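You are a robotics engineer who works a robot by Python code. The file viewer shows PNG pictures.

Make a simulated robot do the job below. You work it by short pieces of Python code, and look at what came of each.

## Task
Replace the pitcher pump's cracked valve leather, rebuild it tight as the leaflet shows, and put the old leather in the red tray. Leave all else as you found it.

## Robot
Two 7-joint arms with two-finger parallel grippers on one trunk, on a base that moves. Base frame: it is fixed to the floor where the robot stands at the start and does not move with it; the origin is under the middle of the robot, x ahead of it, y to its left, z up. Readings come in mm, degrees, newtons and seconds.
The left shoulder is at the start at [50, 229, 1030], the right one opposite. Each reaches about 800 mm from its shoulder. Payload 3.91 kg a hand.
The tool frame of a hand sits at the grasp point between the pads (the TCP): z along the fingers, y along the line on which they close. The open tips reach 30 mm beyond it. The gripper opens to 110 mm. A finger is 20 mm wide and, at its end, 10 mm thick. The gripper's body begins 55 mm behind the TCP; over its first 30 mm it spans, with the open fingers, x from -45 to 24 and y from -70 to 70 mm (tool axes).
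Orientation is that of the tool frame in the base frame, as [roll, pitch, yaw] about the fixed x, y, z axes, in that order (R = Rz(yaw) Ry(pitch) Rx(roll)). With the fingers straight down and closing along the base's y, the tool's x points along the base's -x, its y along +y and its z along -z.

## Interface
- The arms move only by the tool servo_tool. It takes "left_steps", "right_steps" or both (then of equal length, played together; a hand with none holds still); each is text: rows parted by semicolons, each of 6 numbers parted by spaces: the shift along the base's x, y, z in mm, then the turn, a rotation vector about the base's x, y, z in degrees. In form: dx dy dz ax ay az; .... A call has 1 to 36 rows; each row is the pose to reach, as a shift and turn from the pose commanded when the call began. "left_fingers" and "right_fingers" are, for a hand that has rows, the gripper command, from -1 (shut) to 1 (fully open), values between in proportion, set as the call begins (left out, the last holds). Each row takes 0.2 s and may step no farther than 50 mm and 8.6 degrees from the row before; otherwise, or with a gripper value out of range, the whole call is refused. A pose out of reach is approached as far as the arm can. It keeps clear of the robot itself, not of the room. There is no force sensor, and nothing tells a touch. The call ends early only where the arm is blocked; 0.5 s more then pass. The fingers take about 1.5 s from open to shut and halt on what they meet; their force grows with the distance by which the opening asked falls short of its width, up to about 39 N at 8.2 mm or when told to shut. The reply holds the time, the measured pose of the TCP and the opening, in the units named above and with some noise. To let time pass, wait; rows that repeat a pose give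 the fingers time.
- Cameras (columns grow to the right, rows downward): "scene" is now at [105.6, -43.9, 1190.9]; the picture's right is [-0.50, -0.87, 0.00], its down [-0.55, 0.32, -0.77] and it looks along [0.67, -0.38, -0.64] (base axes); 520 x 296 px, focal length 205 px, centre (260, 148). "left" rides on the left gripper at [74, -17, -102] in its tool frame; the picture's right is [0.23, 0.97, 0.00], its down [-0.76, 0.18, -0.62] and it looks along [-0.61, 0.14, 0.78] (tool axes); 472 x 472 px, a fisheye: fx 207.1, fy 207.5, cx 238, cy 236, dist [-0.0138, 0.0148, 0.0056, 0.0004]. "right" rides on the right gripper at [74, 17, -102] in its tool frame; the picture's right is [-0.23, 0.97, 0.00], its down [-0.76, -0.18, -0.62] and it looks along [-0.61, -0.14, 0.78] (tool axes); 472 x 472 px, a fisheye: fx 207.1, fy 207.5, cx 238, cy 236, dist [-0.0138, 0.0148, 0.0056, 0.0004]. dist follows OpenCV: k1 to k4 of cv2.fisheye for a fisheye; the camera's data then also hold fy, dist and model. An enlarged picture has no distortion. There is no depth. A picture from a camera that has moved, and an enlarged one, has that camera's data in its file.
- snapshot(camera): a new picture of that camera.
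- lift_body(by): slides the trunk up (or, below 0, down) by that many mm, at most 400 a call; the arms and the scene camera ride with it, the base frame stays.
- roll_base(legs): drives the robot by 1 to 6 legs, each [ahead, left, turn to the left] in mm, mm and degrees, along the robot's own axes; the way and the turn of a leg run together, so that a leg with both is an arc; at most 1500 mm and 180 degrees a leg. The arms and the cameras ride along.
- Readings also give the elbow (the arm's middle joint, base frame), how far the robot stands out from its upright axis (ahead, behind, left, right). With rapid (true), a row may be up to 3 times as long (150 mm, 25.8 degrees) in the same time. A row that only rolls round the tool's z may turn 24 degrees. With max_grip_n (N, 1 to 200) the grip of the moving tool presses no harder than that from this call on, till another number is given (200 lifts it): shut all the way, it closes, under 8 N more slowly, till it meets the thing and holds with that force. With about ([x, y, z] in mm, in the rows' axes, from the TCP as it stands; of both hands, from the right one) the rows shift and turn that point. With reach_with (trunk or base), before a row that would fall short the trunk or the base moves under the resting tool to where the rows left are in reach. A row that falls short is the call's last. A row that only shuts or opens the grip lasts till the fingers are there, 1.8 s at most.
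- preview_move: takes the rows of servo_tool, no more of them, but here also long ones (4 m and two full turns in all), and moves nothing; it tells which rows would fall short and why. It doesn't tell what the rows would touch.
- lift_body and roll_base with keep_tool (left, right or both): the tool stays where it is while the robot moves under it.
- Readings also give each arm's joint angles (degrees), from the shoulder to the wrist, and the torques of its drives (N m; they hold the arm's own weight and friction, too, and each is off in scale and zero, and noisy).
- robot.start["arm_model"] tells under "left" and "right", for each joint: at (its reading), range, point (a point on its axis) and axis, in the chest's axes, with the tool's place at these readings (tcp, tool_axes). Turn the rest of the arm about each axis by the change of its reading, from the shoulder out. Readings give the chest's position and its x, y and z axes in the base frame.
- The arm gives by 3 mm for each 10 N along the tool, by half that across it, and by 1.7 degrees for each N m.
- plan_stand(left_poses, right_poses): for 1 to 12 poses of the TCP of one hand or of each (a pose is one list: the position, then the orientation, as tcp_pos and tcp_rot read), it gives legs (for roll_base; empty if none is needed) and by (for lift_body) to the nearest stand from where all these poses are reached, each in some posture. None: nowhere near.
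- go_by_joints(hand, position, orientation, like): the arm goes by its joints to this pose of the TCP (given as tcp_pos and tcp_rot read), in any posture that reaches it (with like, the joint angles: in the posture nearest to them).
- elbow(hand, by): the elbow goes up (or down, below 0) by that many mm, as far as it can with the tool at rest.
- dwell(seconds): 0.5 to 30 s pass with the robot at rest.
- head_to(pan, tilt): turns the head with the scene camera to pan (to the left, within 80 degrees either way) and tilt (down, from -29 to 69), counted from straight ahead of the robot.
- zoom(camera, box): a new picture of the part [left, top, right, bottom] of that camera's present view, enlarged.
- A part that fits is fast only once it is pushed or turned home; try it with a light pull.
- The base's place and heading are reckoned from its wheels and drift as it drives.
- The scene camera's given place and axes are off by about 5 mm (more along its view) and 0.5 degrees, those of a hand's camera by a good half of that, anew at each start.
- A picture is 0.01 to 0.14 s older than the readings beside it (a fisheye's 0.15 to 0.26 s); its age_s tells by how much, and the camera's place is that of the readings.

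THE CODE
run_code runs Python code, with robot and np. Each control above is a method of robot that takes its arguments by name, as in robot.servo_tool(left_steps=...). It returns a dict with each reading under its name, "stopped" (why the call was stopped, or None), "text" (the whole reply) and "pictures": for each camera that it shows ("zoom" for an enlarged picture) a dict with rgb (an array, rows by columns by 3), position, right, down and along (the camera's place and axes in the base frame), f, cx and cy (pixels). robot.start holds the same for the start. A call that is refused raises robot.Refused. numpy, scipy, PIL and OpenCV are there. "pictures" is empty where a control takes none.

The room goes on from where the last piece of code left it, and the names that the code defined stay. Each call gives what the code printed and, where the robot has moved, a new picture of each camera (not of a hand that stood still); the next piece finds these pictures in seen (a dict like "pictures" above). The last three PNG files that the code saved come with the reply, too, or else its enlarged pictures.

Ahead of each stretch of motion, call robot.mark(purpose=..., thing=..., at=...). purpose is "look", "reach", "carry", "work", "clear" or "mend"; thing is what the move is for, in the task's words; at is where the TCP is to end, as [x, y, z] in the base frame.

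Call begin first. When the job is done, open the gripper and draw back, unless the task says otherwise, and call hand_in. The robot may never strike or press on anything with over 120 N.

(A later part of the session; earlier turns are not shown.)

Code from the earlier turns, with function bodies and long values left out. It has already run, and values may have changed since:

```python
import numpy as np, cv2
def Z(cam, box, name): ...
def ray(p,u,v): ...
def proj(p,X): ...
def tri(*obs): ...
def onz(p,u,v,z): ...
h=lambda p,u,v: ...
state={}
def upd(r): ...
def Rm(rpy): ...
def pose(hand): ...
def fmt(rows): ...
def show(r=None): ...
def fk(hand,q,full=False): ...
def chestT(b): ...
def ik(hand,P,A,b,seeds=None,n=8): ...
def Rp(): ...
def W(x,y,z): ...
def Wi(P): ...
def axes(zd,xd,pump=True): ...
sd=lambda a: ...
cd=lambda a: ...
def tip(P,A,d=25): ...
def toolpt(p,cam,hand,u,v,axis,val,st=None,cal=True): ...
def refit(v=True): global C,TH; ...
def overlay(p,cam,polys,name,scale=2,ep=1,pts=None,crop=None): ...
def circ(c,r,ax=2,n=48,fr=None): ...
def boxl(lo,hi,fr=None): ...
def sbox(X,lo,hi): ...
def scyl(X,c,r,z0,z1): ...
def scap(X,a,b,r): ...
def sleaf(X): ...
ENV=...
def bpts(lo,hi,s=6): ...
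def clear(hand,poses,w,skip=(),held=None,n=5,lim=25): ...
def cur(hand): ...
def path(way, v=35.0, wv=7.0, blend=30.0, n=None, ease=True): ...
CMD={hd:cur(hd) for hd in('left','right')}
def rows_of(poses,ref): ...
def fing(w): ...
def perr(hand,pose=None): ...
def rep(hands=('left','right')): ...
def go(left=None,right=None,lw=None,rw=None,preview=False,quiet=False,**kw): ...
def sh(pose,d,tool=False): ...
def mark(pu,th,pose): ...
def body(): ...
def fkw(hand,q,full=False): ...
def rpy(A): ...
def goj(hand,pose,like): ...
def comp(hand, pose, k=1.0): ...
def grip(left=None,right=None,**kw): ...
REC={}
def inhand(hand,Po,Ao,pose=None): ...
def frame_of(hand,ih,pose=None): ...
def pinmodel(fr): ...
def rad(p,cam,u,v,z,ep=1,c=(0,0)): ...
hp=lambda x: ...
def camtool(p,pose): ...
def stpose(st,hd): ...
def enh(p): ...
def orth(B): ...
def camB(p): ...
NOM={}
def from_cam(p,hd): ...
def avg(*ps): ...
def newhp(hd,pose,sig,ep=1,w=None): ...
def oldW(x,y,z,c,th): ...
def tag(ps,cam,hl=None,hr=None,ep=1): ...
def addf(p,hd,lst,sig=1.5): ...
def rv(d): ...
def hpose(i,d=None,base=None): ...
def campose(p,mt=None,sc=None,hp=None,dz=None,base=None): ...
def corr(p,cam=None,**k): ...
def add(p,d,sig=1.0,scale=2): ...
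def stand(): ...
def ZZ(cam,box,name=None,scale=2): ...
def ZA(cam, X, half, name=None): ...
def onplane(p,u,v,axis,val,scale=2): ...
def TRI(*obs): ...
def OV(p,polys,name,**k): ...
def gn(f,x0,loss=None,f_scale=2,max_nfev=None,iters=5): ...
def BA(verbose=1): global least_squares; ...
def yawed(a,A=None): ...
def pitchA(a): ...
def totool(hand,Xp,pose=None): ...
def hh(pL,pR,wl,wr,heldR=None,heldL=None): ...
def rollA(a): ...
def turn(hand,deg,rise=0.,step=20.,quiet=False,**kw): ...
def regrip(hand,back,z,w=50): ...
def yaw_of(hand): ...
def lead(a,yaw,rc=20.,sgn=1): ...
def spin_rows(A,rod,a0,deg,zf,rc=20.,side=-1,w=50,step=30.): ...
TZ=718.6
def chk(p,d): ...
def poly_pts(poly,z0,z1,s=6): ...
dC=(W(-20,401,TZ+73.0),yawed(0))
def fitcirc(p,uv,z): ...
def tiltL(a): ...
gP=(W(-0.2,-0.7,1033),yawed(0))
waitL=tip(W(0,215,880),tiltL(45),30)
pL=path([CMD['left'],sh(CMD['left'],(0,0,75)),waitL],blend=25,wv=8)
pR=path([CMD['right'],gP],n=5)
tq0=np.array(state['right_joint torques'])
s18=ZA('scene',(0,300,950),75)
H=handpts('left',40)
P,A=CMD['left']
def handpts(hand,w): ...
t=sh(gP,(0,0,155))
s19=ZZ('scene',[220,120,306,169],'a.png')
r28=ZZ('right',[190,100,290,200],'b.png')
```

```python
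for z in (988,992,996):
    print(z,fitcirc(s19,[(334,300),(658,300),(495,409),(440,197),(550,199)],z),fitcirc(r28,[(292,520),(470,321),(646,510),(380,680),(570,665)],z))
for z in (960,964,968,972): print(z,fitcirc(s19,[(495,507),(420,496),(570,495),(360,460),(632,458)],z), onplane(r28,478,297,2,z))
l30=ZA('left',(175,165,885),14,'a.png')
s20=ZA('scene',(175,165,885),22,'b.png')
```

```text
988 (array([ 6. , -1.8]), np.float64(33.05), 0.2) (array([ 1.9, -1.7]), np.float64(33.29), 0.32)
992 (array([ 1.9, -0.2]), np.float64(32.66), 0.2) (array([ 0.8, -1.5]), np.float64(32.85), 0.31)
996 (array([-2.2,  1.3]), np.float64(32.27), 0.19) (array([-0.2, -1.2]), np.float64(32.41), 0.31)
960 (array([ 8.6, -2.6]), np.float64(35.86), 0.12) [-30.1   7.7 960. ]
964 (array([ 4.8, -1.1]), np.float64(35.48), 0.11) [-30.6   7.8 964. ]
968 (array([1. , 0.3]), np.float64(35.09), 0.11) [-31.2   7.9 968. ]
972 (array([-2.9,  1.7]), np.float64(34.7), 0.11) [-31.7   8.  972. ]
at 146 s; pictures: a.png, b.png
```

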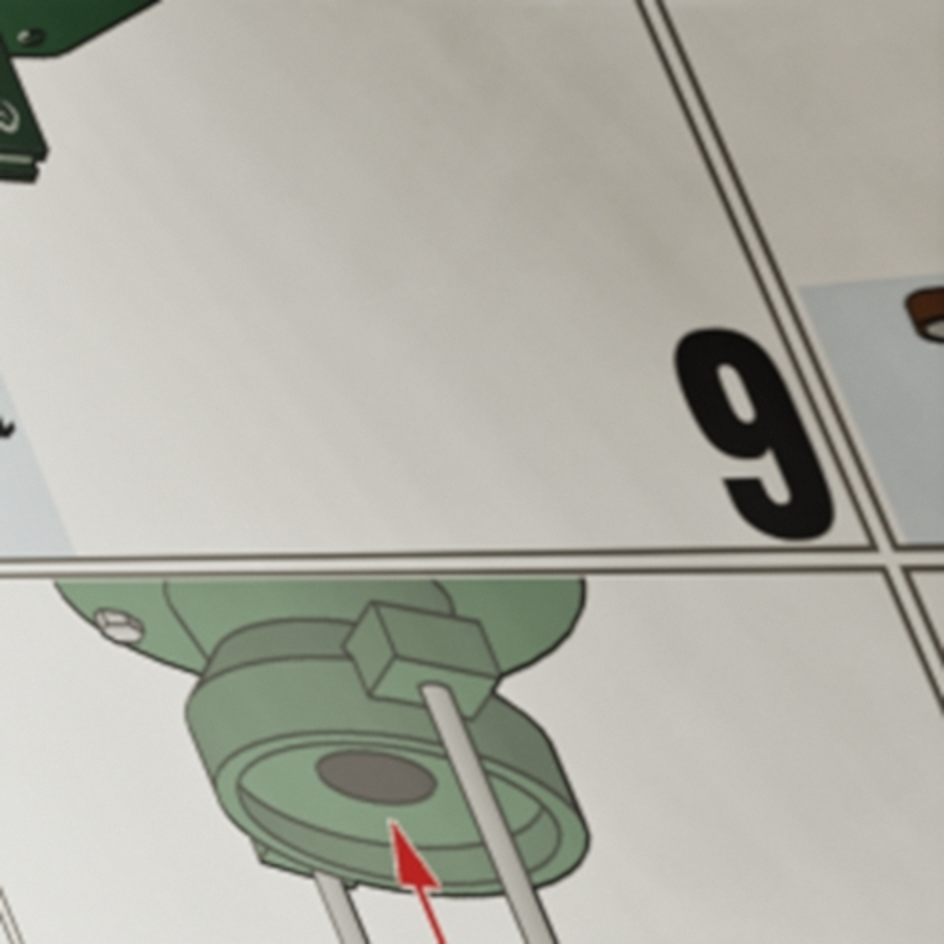

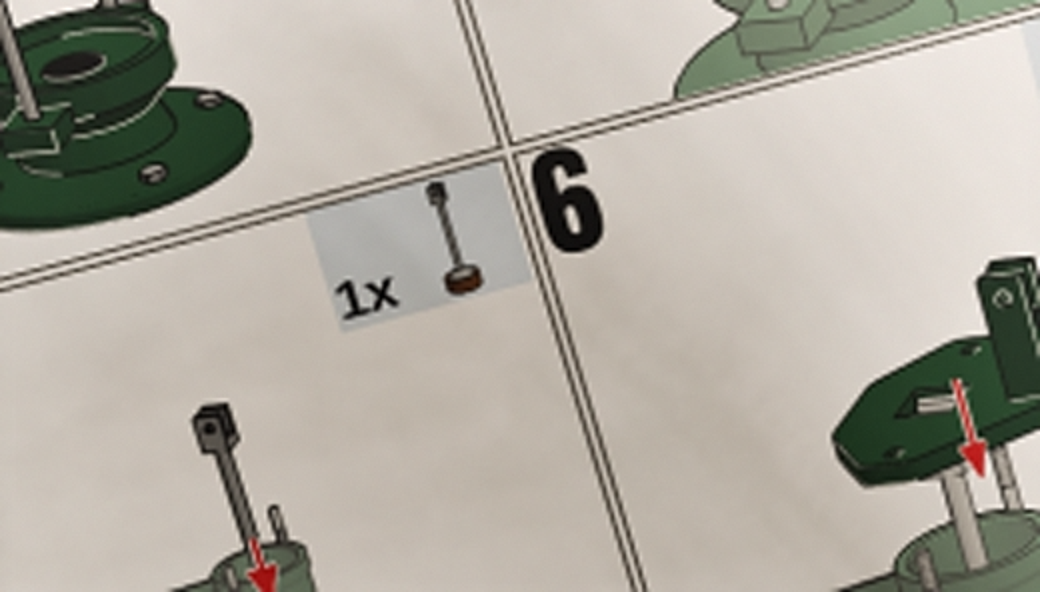

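```python
del ENV['clevis']
t=np.linspace(0,2*np.pi,36)
HELD_P=np.vstack([np.stack([33*np.cos(t),33*np.sin(t),0*t+z],1) for z in(194,208,222.5)]+[[[0,0,z] for z in range(30,222,10)]])
dP=(W(10,-145,TZ+222.7),yawed(0))
p=path([CMD['right'],(W(6,-120,1192),yawed(0)),sh(dP,(0,0,170)),sh(dP,(0,0,8))],blend=25,v=38)
print(len(p),clear('right',p+[dP],24,held=HELD_P,n=8,lim=45))
go(None,p+[dP],preview=True)
mark('carry','plunger',dP)
go(None,p)
s21=ZA('scene',(10,-145,740),30,'a.png')
l31=ZA('left',(10,-145,740),20,'b.png')
```

```text
12 [('held/table', 0.2, 12), ('held/handleT', 5.0, 11), ('held/barrel', 12.6, 0), ('held/rods', 26.4, 0), ('held/spout', 31.9, 0), ('held/flange', 37.4, 11)]
13 rows: every row is in reach
right tcp(pump) [  10.97 -145.2   949.2 ] w 24.0 meas-cmd [ 0.97 -0.2  -0.1 ] [ 0.1  -0.1   0.11] q [90, 30, -97, 78, 92, -83, 30]
t 149.1 stopped None chest z 1173.1
at 149 s; pictures: scene, right, a.png, b.png
```

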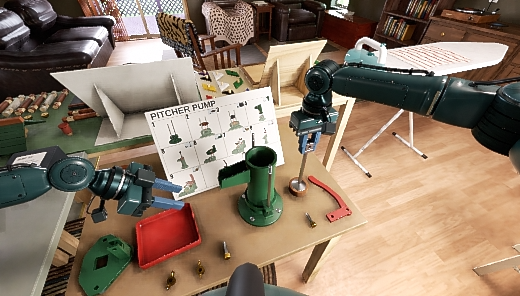

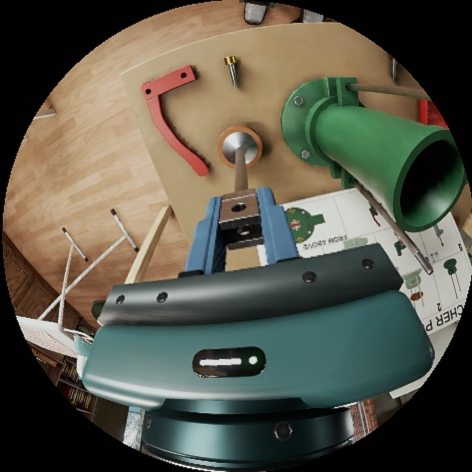

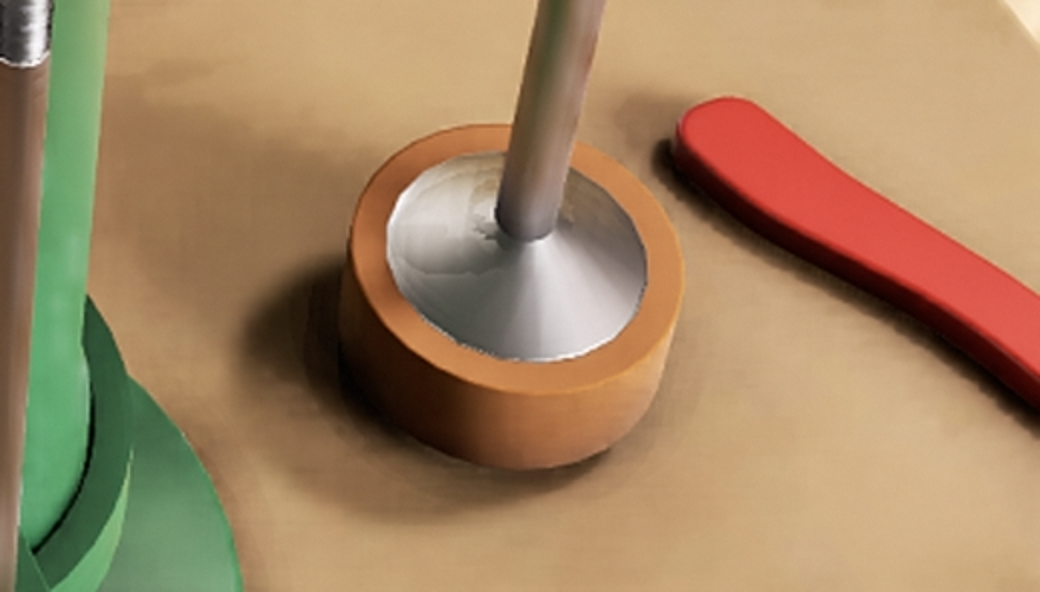

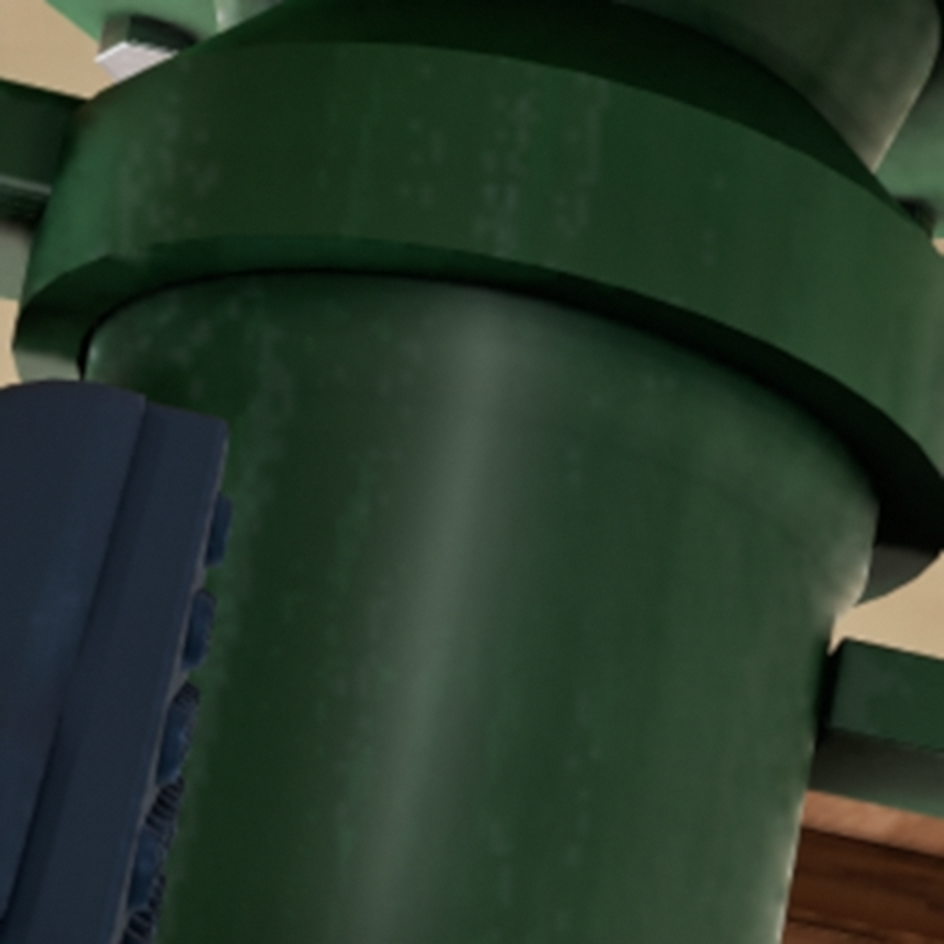

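```python
dP=(W(10,-145,TZ+222.0),yawed(0))
tq0=np.array(state['right_joint torques'])
go(None,path([CMD['right'],dP],n=4))
print(np.array(state['right_joint torques'])-tq0)
s22=ZA('scene',(10,-145,740),30,'a.png')
r29=ZZ('right',[190,130,290,230],'b.png')
```

```text
right tcp(pump) [  10.28 -145.38  944.8 ] w 24.0 meas-cmd [ 0.28 -0.38  4.2 ] [0.1  0.   0.11] q [90, 30, -97, 78, 92, -83, 30]
t 150.4 stopped None chest z 1173.1
[-4.  -0.3 -2.1  0.2  0.1  0.1  0. ]
at 150 s; pictures: scene, right, a.png, b.png
```

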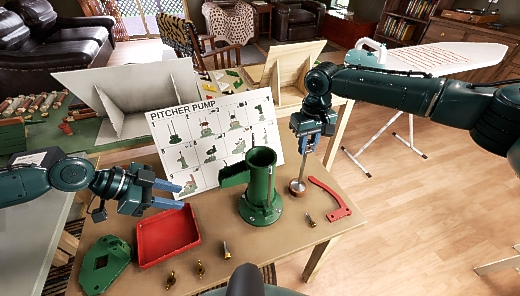

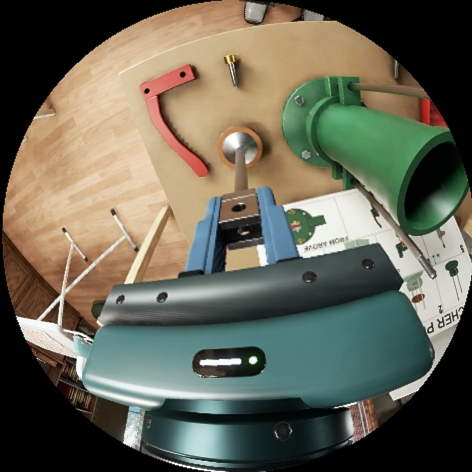

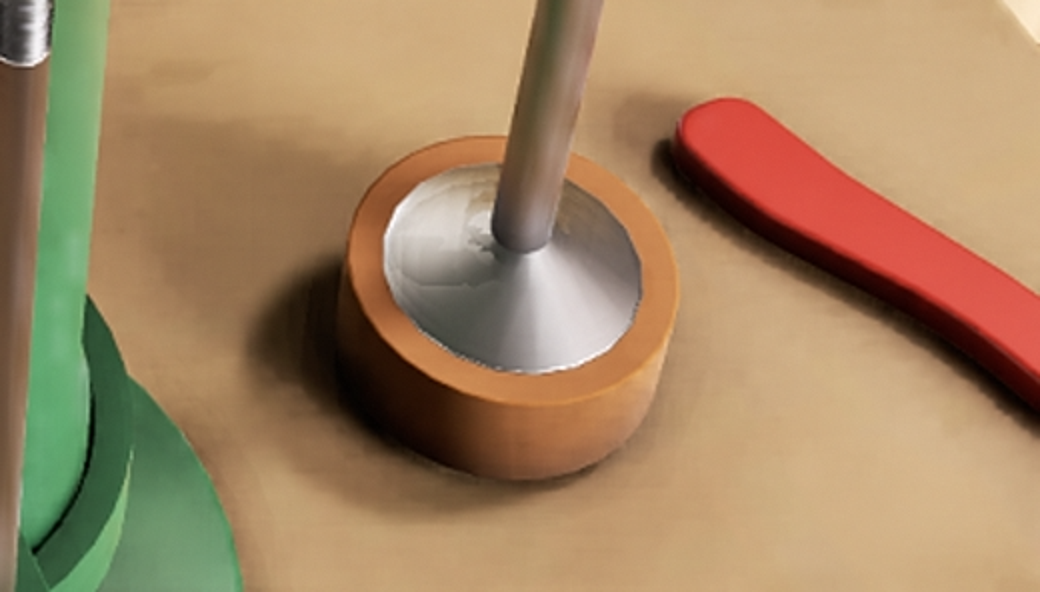

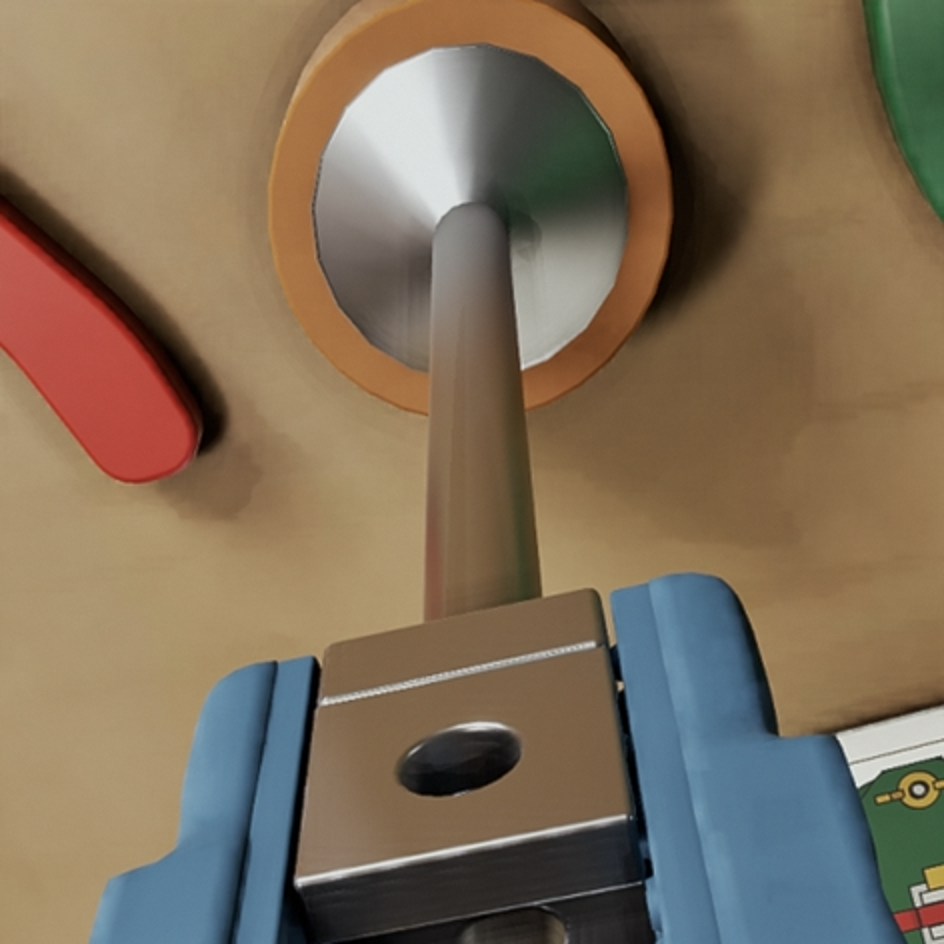

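```python
dP=(W(10,-145,944.4),yawed(0))
mark('clear','plunger',dP)
go(None,[dP],quiet=True)
grip(None,33)
REC['plunger_down']=CMD['right']
r30=ZZ('right',[190,130,290,230],'b.png')
s23=ZA('scene',(10,-145,850),80,'a.png')
```

```text
right tcp(pump) [   9.92 -144.93  944.9 ] w 32.8 meas-cmd [-0.08  0.07  0.5 ] [-0.1  -0.2   0.21] q [91, 30, -99, 78, 92, -82, 30]
t 151.6 stopped None chest z 1170.9
at 152 s; pictures: scene, right, b.png, a.png
```

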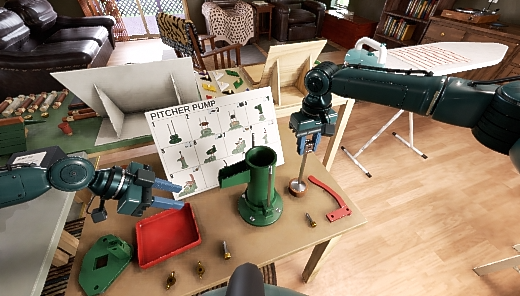

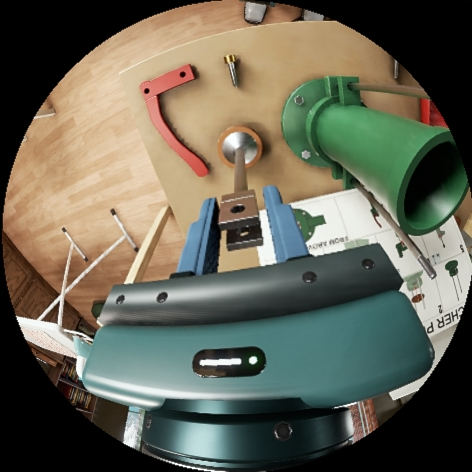

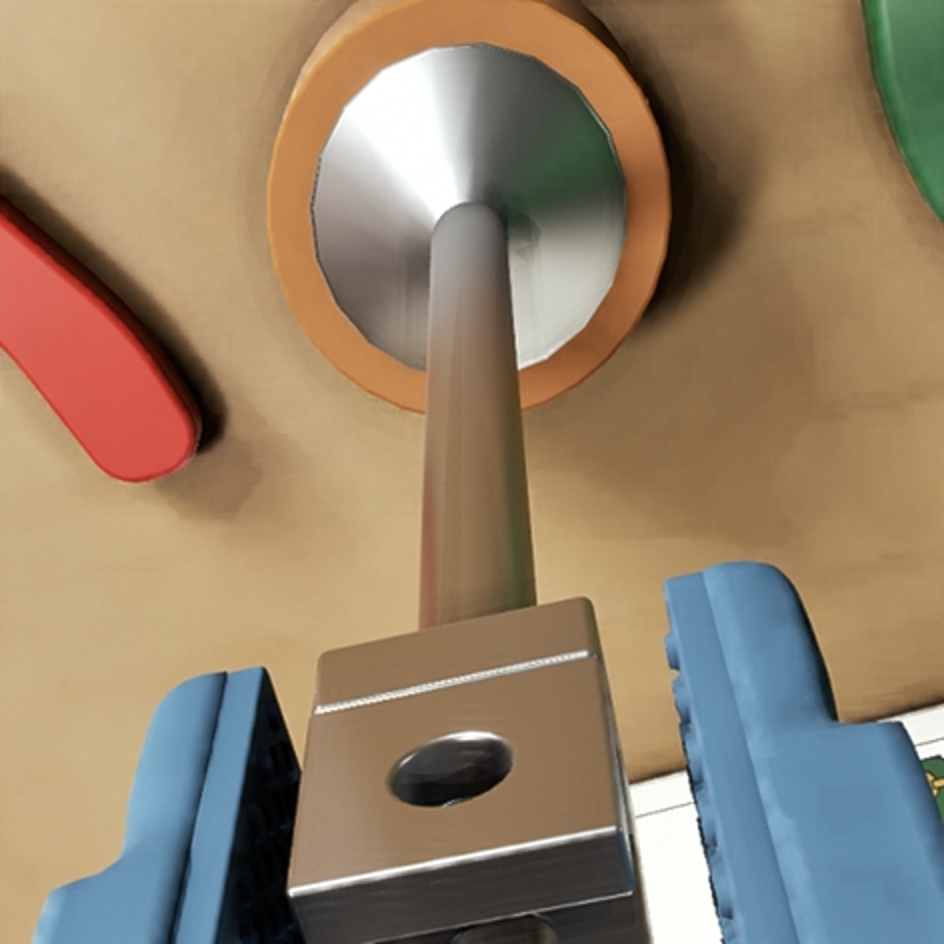

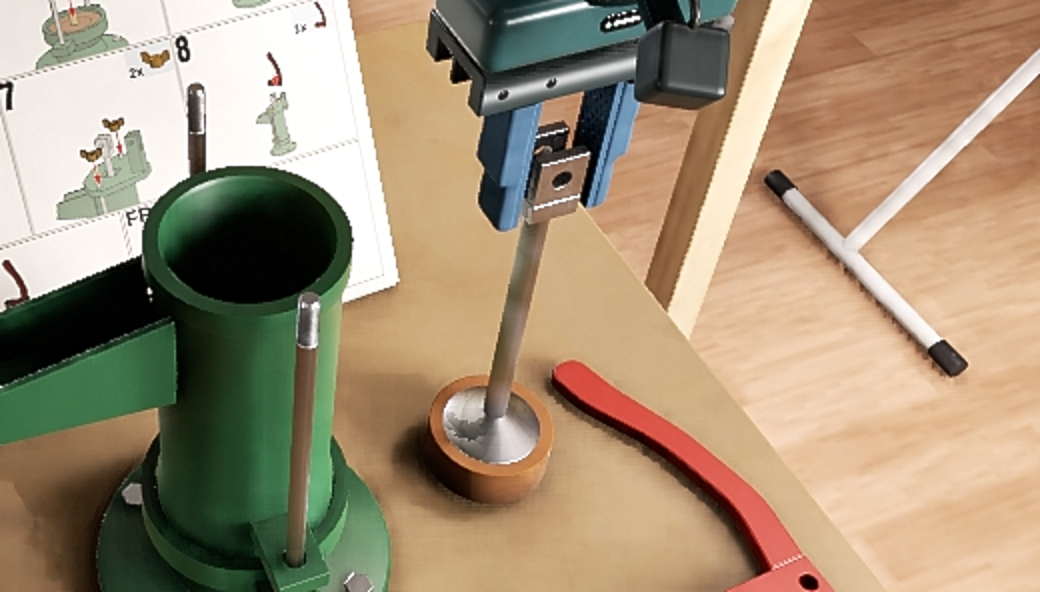

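```python
ENV['plungerT']=lambda X:np.minimum(np.minimum(scyl(X,(10,-145),33,TZ,TZ+32),scyl(X,(10,-145),6,TZ,915)),sbox(X,(-1.5,-157,913),(21.5,-133,950)))
ENV['barrel']=lambda X:np.minimum(scyl(X,(0,0),40,780,953.5),scyl(X,(0,0),42,942,953.5))
ENV['spout']=lambda X:np.minimum(np.minimum(sbox(X,(-21,35,885),(-16,115,937)),sbox(X,(16,35,885),(21,115,937))),sbox(X,(-21,35,885),(21,115,895)))
gBr=(W(-0.2,-0.4,965),yawed(0))
p=path([CMD['right'],sh(CMD['right'],(0,0,68)),sh(gBr,(0,0,48)),sh(gBr,(0,0,28))],blend=14,v=32)
print(len(p),clear('right',p+[gBr],100,n=8,lim=30))
go(None,p+[gBr]+[sh(gBr,(0,0,z)) for z in(40,80,120,168)],preview=True)
mark('reach','barrel',gBr)
go(None,p,rw=100)
r31=ZA('right',(0,0,953),70,'a.png')
```

```text
10 [('finger/spout', 5.8, 10), ('finger/barrel', 7.6, 10)]
15 rows: every row is in reach
right tcp(pump) [ -0.81   1.18 992.4 ] w 100.0 meas-cmd [-0.61  1.58 -0.6 ] [-0.2  -0.3   0.01] q [96, 15, -96, 83, 96, -86, 49]
t 154.0 stopped None chest z 1170.6
at 154 s; pictures: scene, right, a.png
```

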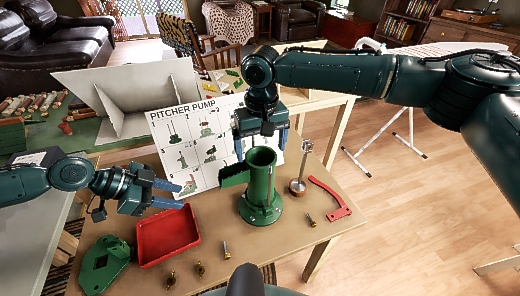

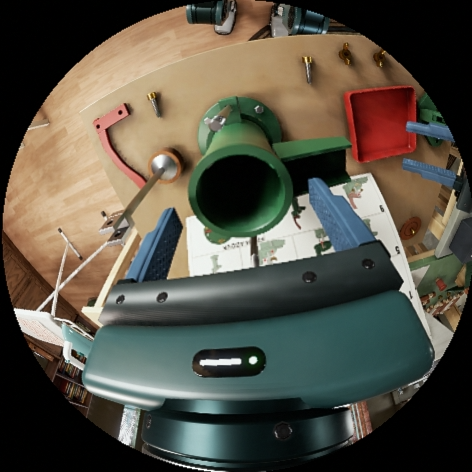

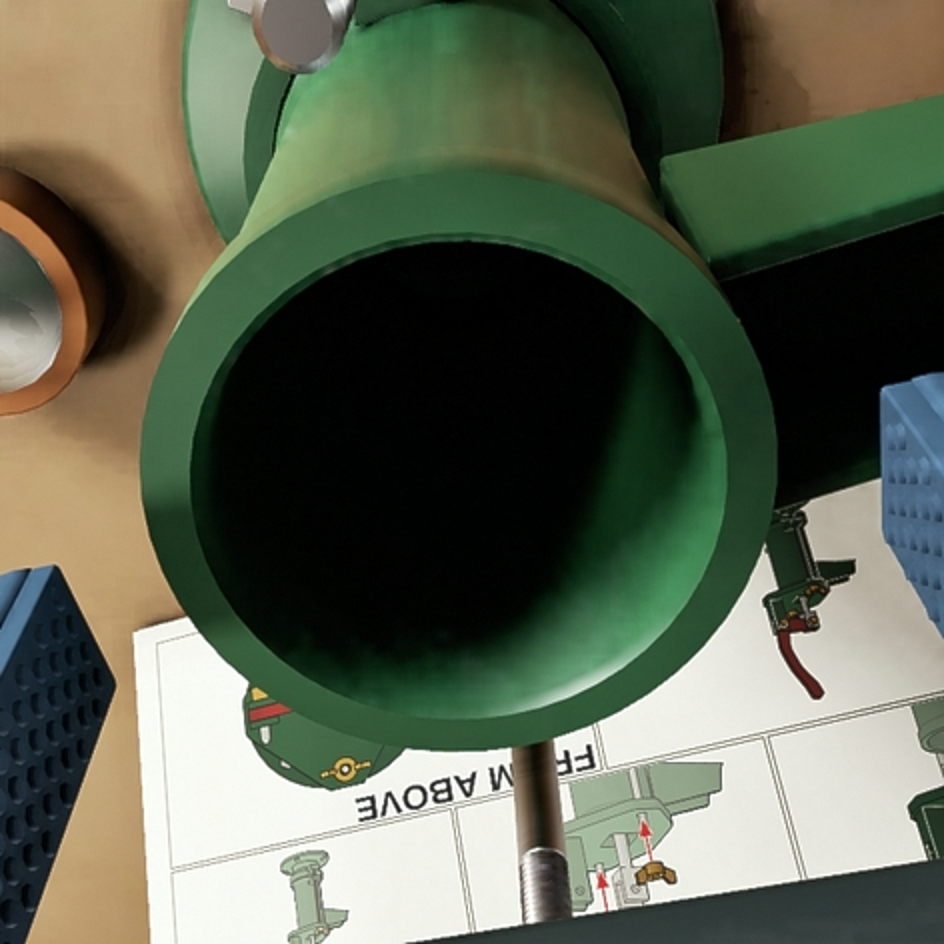

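```python
fc=fitcirc(r31,[(140,465),(460,168),(778,460),(460,751),(240,668),(690,660),(240,252),(680,250)],953.5); fi=fitcirc(r31,[(190,470),(460,233),(727,470),(460,720)],953.5); print(fc,fi)
cc=(fc[0]+fi[0])/2
gBr=(W(cc[0],cc[1],965),yawed(0))
go(None,path([CMD['right'],gBr],n=4),quiet=True)
grip(None,0)
REC['barrel_in']=CMD['right']; tq0=np.array(state['right_joint torques']); print(tq0)
r32=ZZ('right',[150,90,330,270],'a.png')
t=sh(gBr,(0,0,25)); mark('work','barrel',sh(gBr,(0,0,168)))
go(None,path([gBr,t],n=5))
print(np.array(state['right_joint torques'])-tq0)
r33=ZZ('right',[150,90,330,270],'b.png')
l32=ZA('left',(0,0,795),45,'c.png')
```

```text
(array([-1.4, -0.9]), np.float64(41.52), 0.2) (array([-1. , -1.2]), np.float64(35.22), 0.01)
right tcp(pump) [ -1.37   0.   965.  ] w 83.7 meas-cmd [-0.2   1.04  0.  ] [-0.1  -0.2   0.11] q [93, 15, -97, 83, 93, -84, 50]
t 156.2 stopped None chest z 1170.6
[14.7  0.4  6.5 -1.   0.1 -0.2 -0.1]
right tcp(pump) [  0.12  -0.61 989.6 ] w 83.7 meas-cmd [ 1.29  0.43 -0.4 ] [-0.2  -0.1   0.11] q [96, 15, -96, 83, 96, -86, 49]
t 157.7 stopped None chest z 1171.8
[ 7.6  0.6  5.5 -0.6 -0.1  0.1 -0. ]
at 158 s; pictures: scene, right, a.png, b.png, c.png
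```

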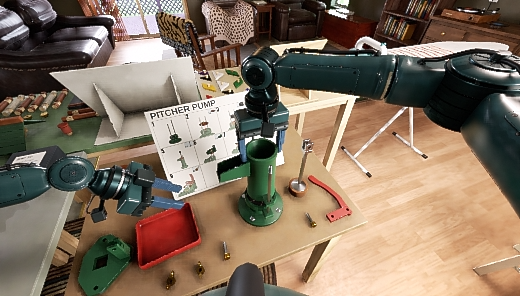

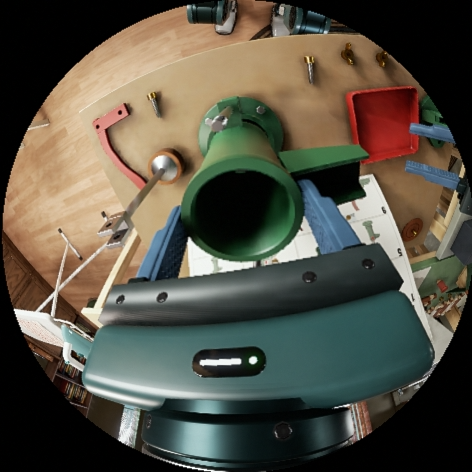

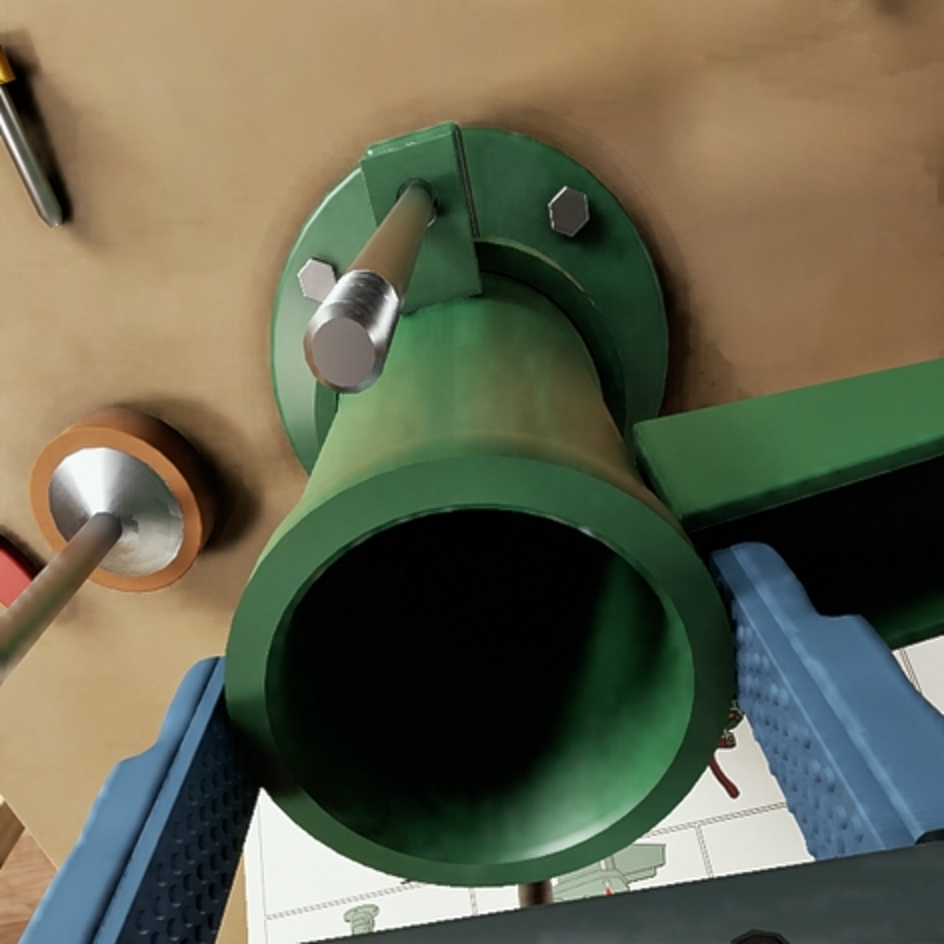

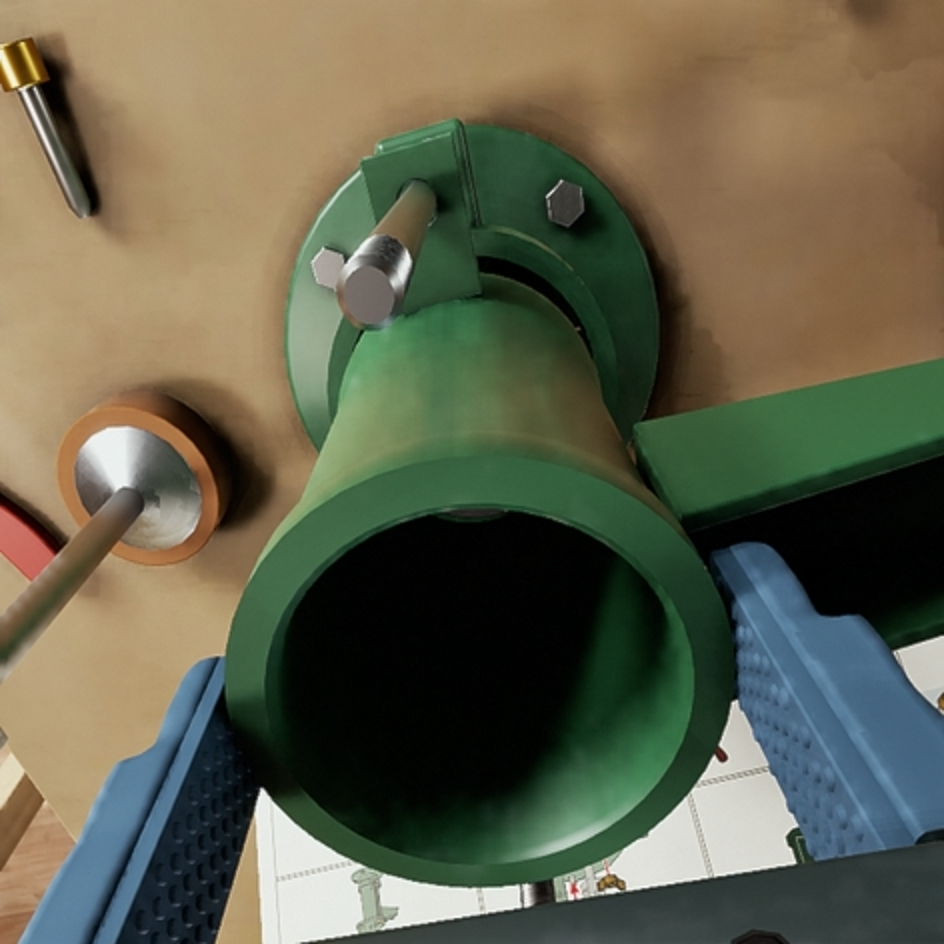

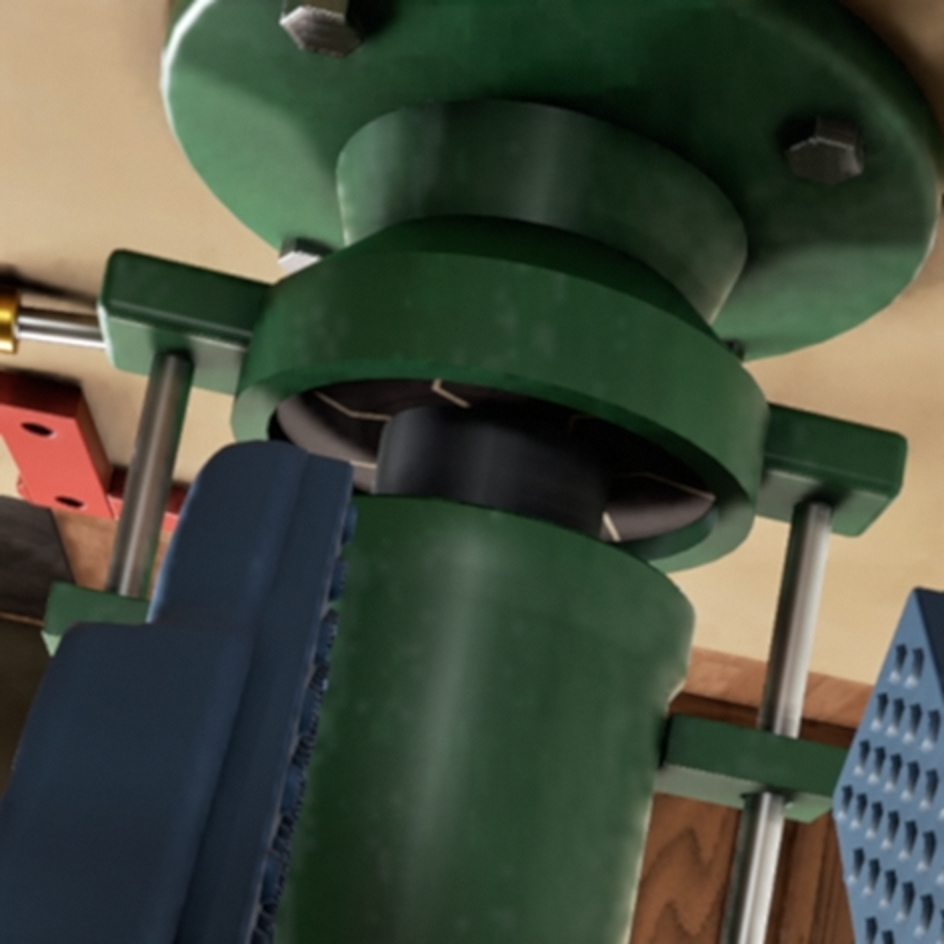

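```python
LIFT=166
t=sh(gBr,(0,0,LIFT))
go(None,path([CMD['right'],t],n=9))
r34=ZZ('right',[150,90,330,270],'a.png')
l33=ZA('left',(0,0,790),36,'b.png')
s24=ZA('scene',(0,0,785),40,'c.png')
```

```text
right tcp(pump) [  -0.16   -2.36 1130.5 ] w 83.7 meas-cmd [ 1.01 -1.32 -0.5 ] [-0.1  -0.1   0.11] q [108, 13, -88, 76, 106, -100, 46]
t 160.7 stopped None chest z 1168.9
at 161 s; pictures: scene, right, a.png, b.png, c.png
```

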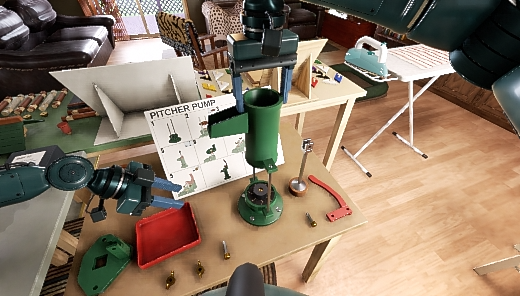

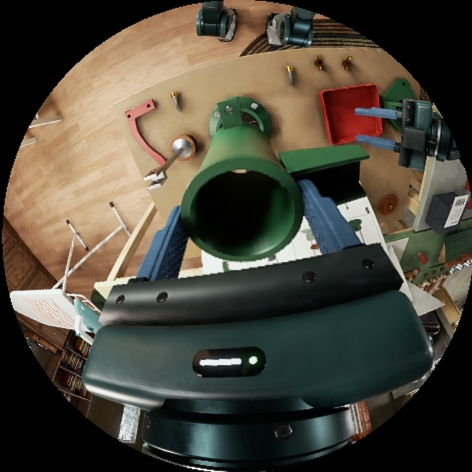

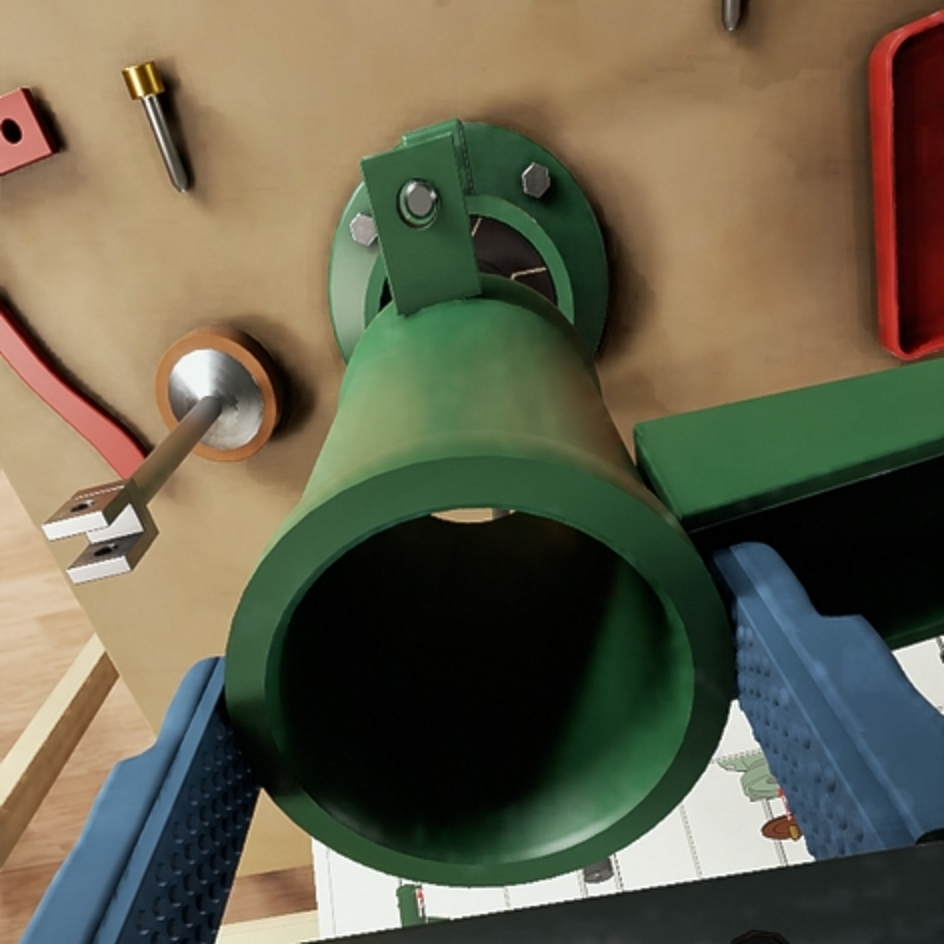

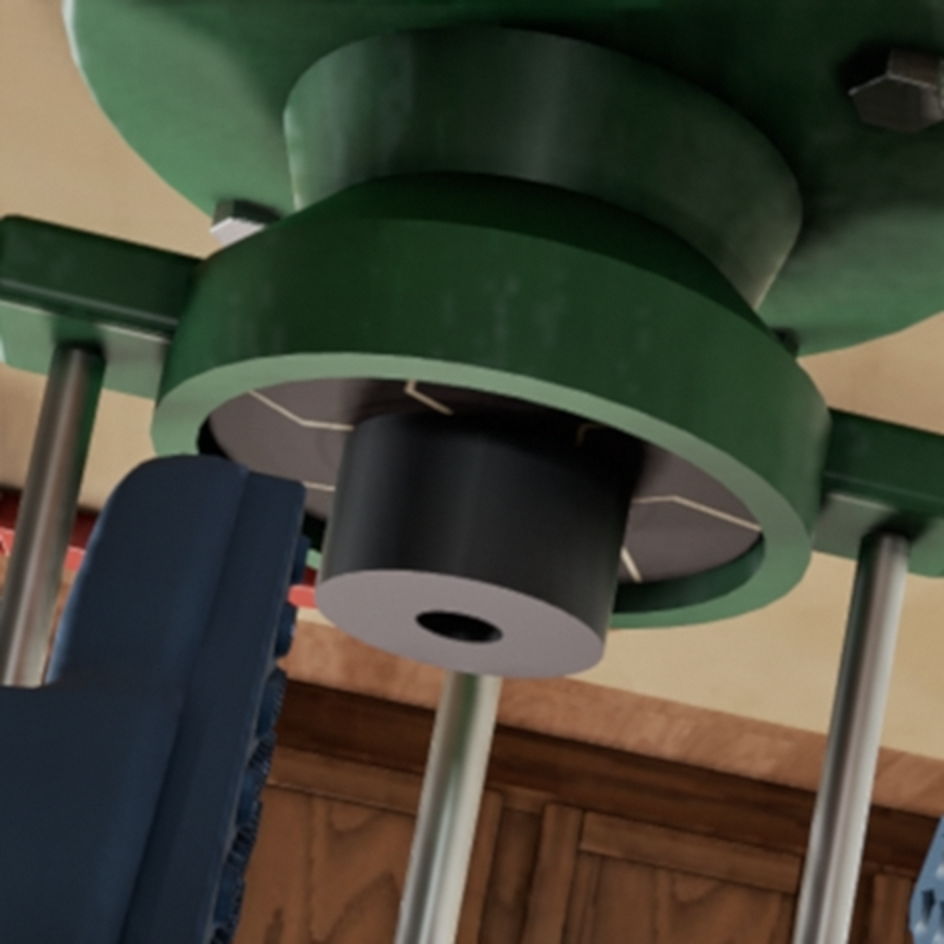

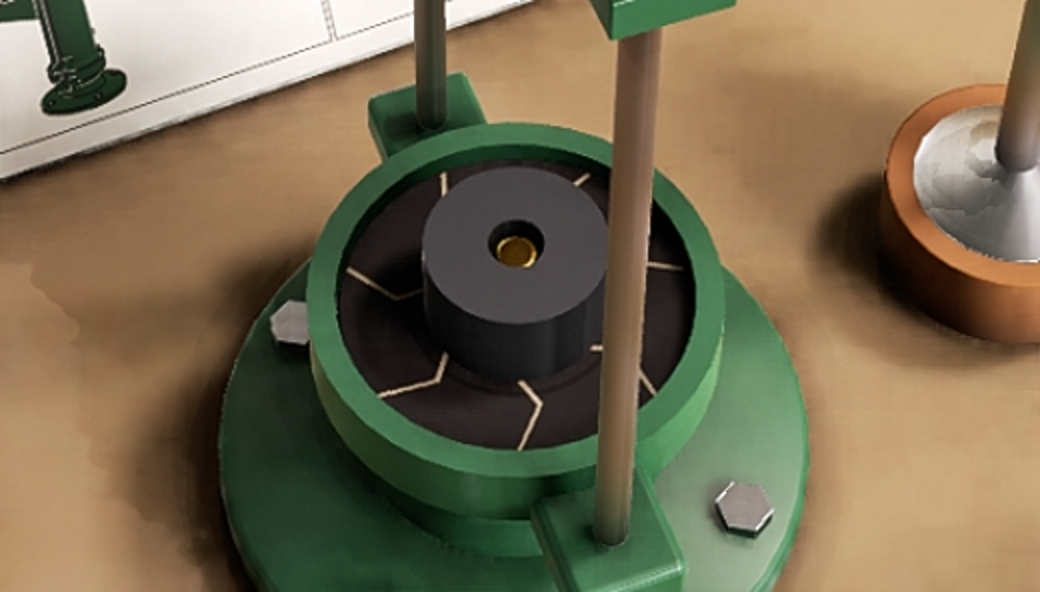

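```python
print('weight top',TRI((s24,516,244),(l33,460,625)))
print('cracks',TRI((s24,440,380),(l33,303,423)),TRI((s24,399,297),(l33,410,389)))
for z in (803,805,807): print(z,fitcirc(s24,[(423,244),(516,167),(516,324),(590,290),(450,188)],z),fitcirc(l33,[(316,597),(604,650),(420,570),(520,678)],z),fitcirc(s24,[(488,244),(545,244),(516,220),(516,269)],z))
for z in (783,785,787): print(z,'rim',fitcirc(s24,[(307,295),(725,295),(515,122),(515,478)],z),fitcirc(s24,[(337,295),(697,295),(515,144),(515,450)],z),fitcirc(l33,[(152,430),(350,352),(812,535),(650,630)],z))
print('stud top',onplane(s24,516,251,0,0))
s25=ZA('scene',(0,0,960),45,'a.png')
s26=ZA('scene',(305,447,725),22,'b.png')
r35=ZA('right',(305,447,725),14,'c.png')
```

```text
weight top (array([ -0. ,   0.5, 807.8]), [0.8, 0.8])
cracks (array([-24.8,  27.8, 795.3]), [2.6, 2.6]) (array([ -6.3,  31.1, 792.9]), [9.0, 9.0])
803 (array([ 2.5, -0.4]), np.float64(22.02), 0.25) (array([  1.6, -16.7]), np.float64(23.2), 0.46) (array([ 2. , -0.6]), np.float64(6.83), 0.1)
805 (array([1.2, 0.1]), np.float64(21.94), 0.25) (array([  1.3, -10.4]), np.float64(22.81), 0.45) (array([ 0.7, -0.1]), np.float64(6.8), 0.1)
807 (array([-0.1,  0.6]), np.float64(21.86), 0.25) (array([ 1. , -4.2]), np.float64(22.42), 0.44) (array([-0.6,  0.4]), np.float64(6.78), 0.1)
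783 rim (array([ 2.9, -0.9]), np.float64(50.48), 0.12) (array([ 3. , -1.1]), np.float64(43.46), 0.08) (array([  2.1, -18.1]), np.float64(52.95), 0.48)
785 rim (array([ 1.7, -0.4]), np.float64(50.3), 0.12) (array([ 1.7, -0.7]), np.float64(43.3), 0.08) (array([  1.8, -12.7]), np.float64(52.2), 0.48)
787 rim (array([0.4, 0.1]), np.float64(50.11), 0.12) (array([ 0.4, -0.2]), np.float64(43.15), 0.08) (array([ 1.5, -7.4]), np.float64(51.44), 0.47)
stud top [  0.    0.3 803.5]
at 161 s; pictures: a.png, b.png, c.png
```

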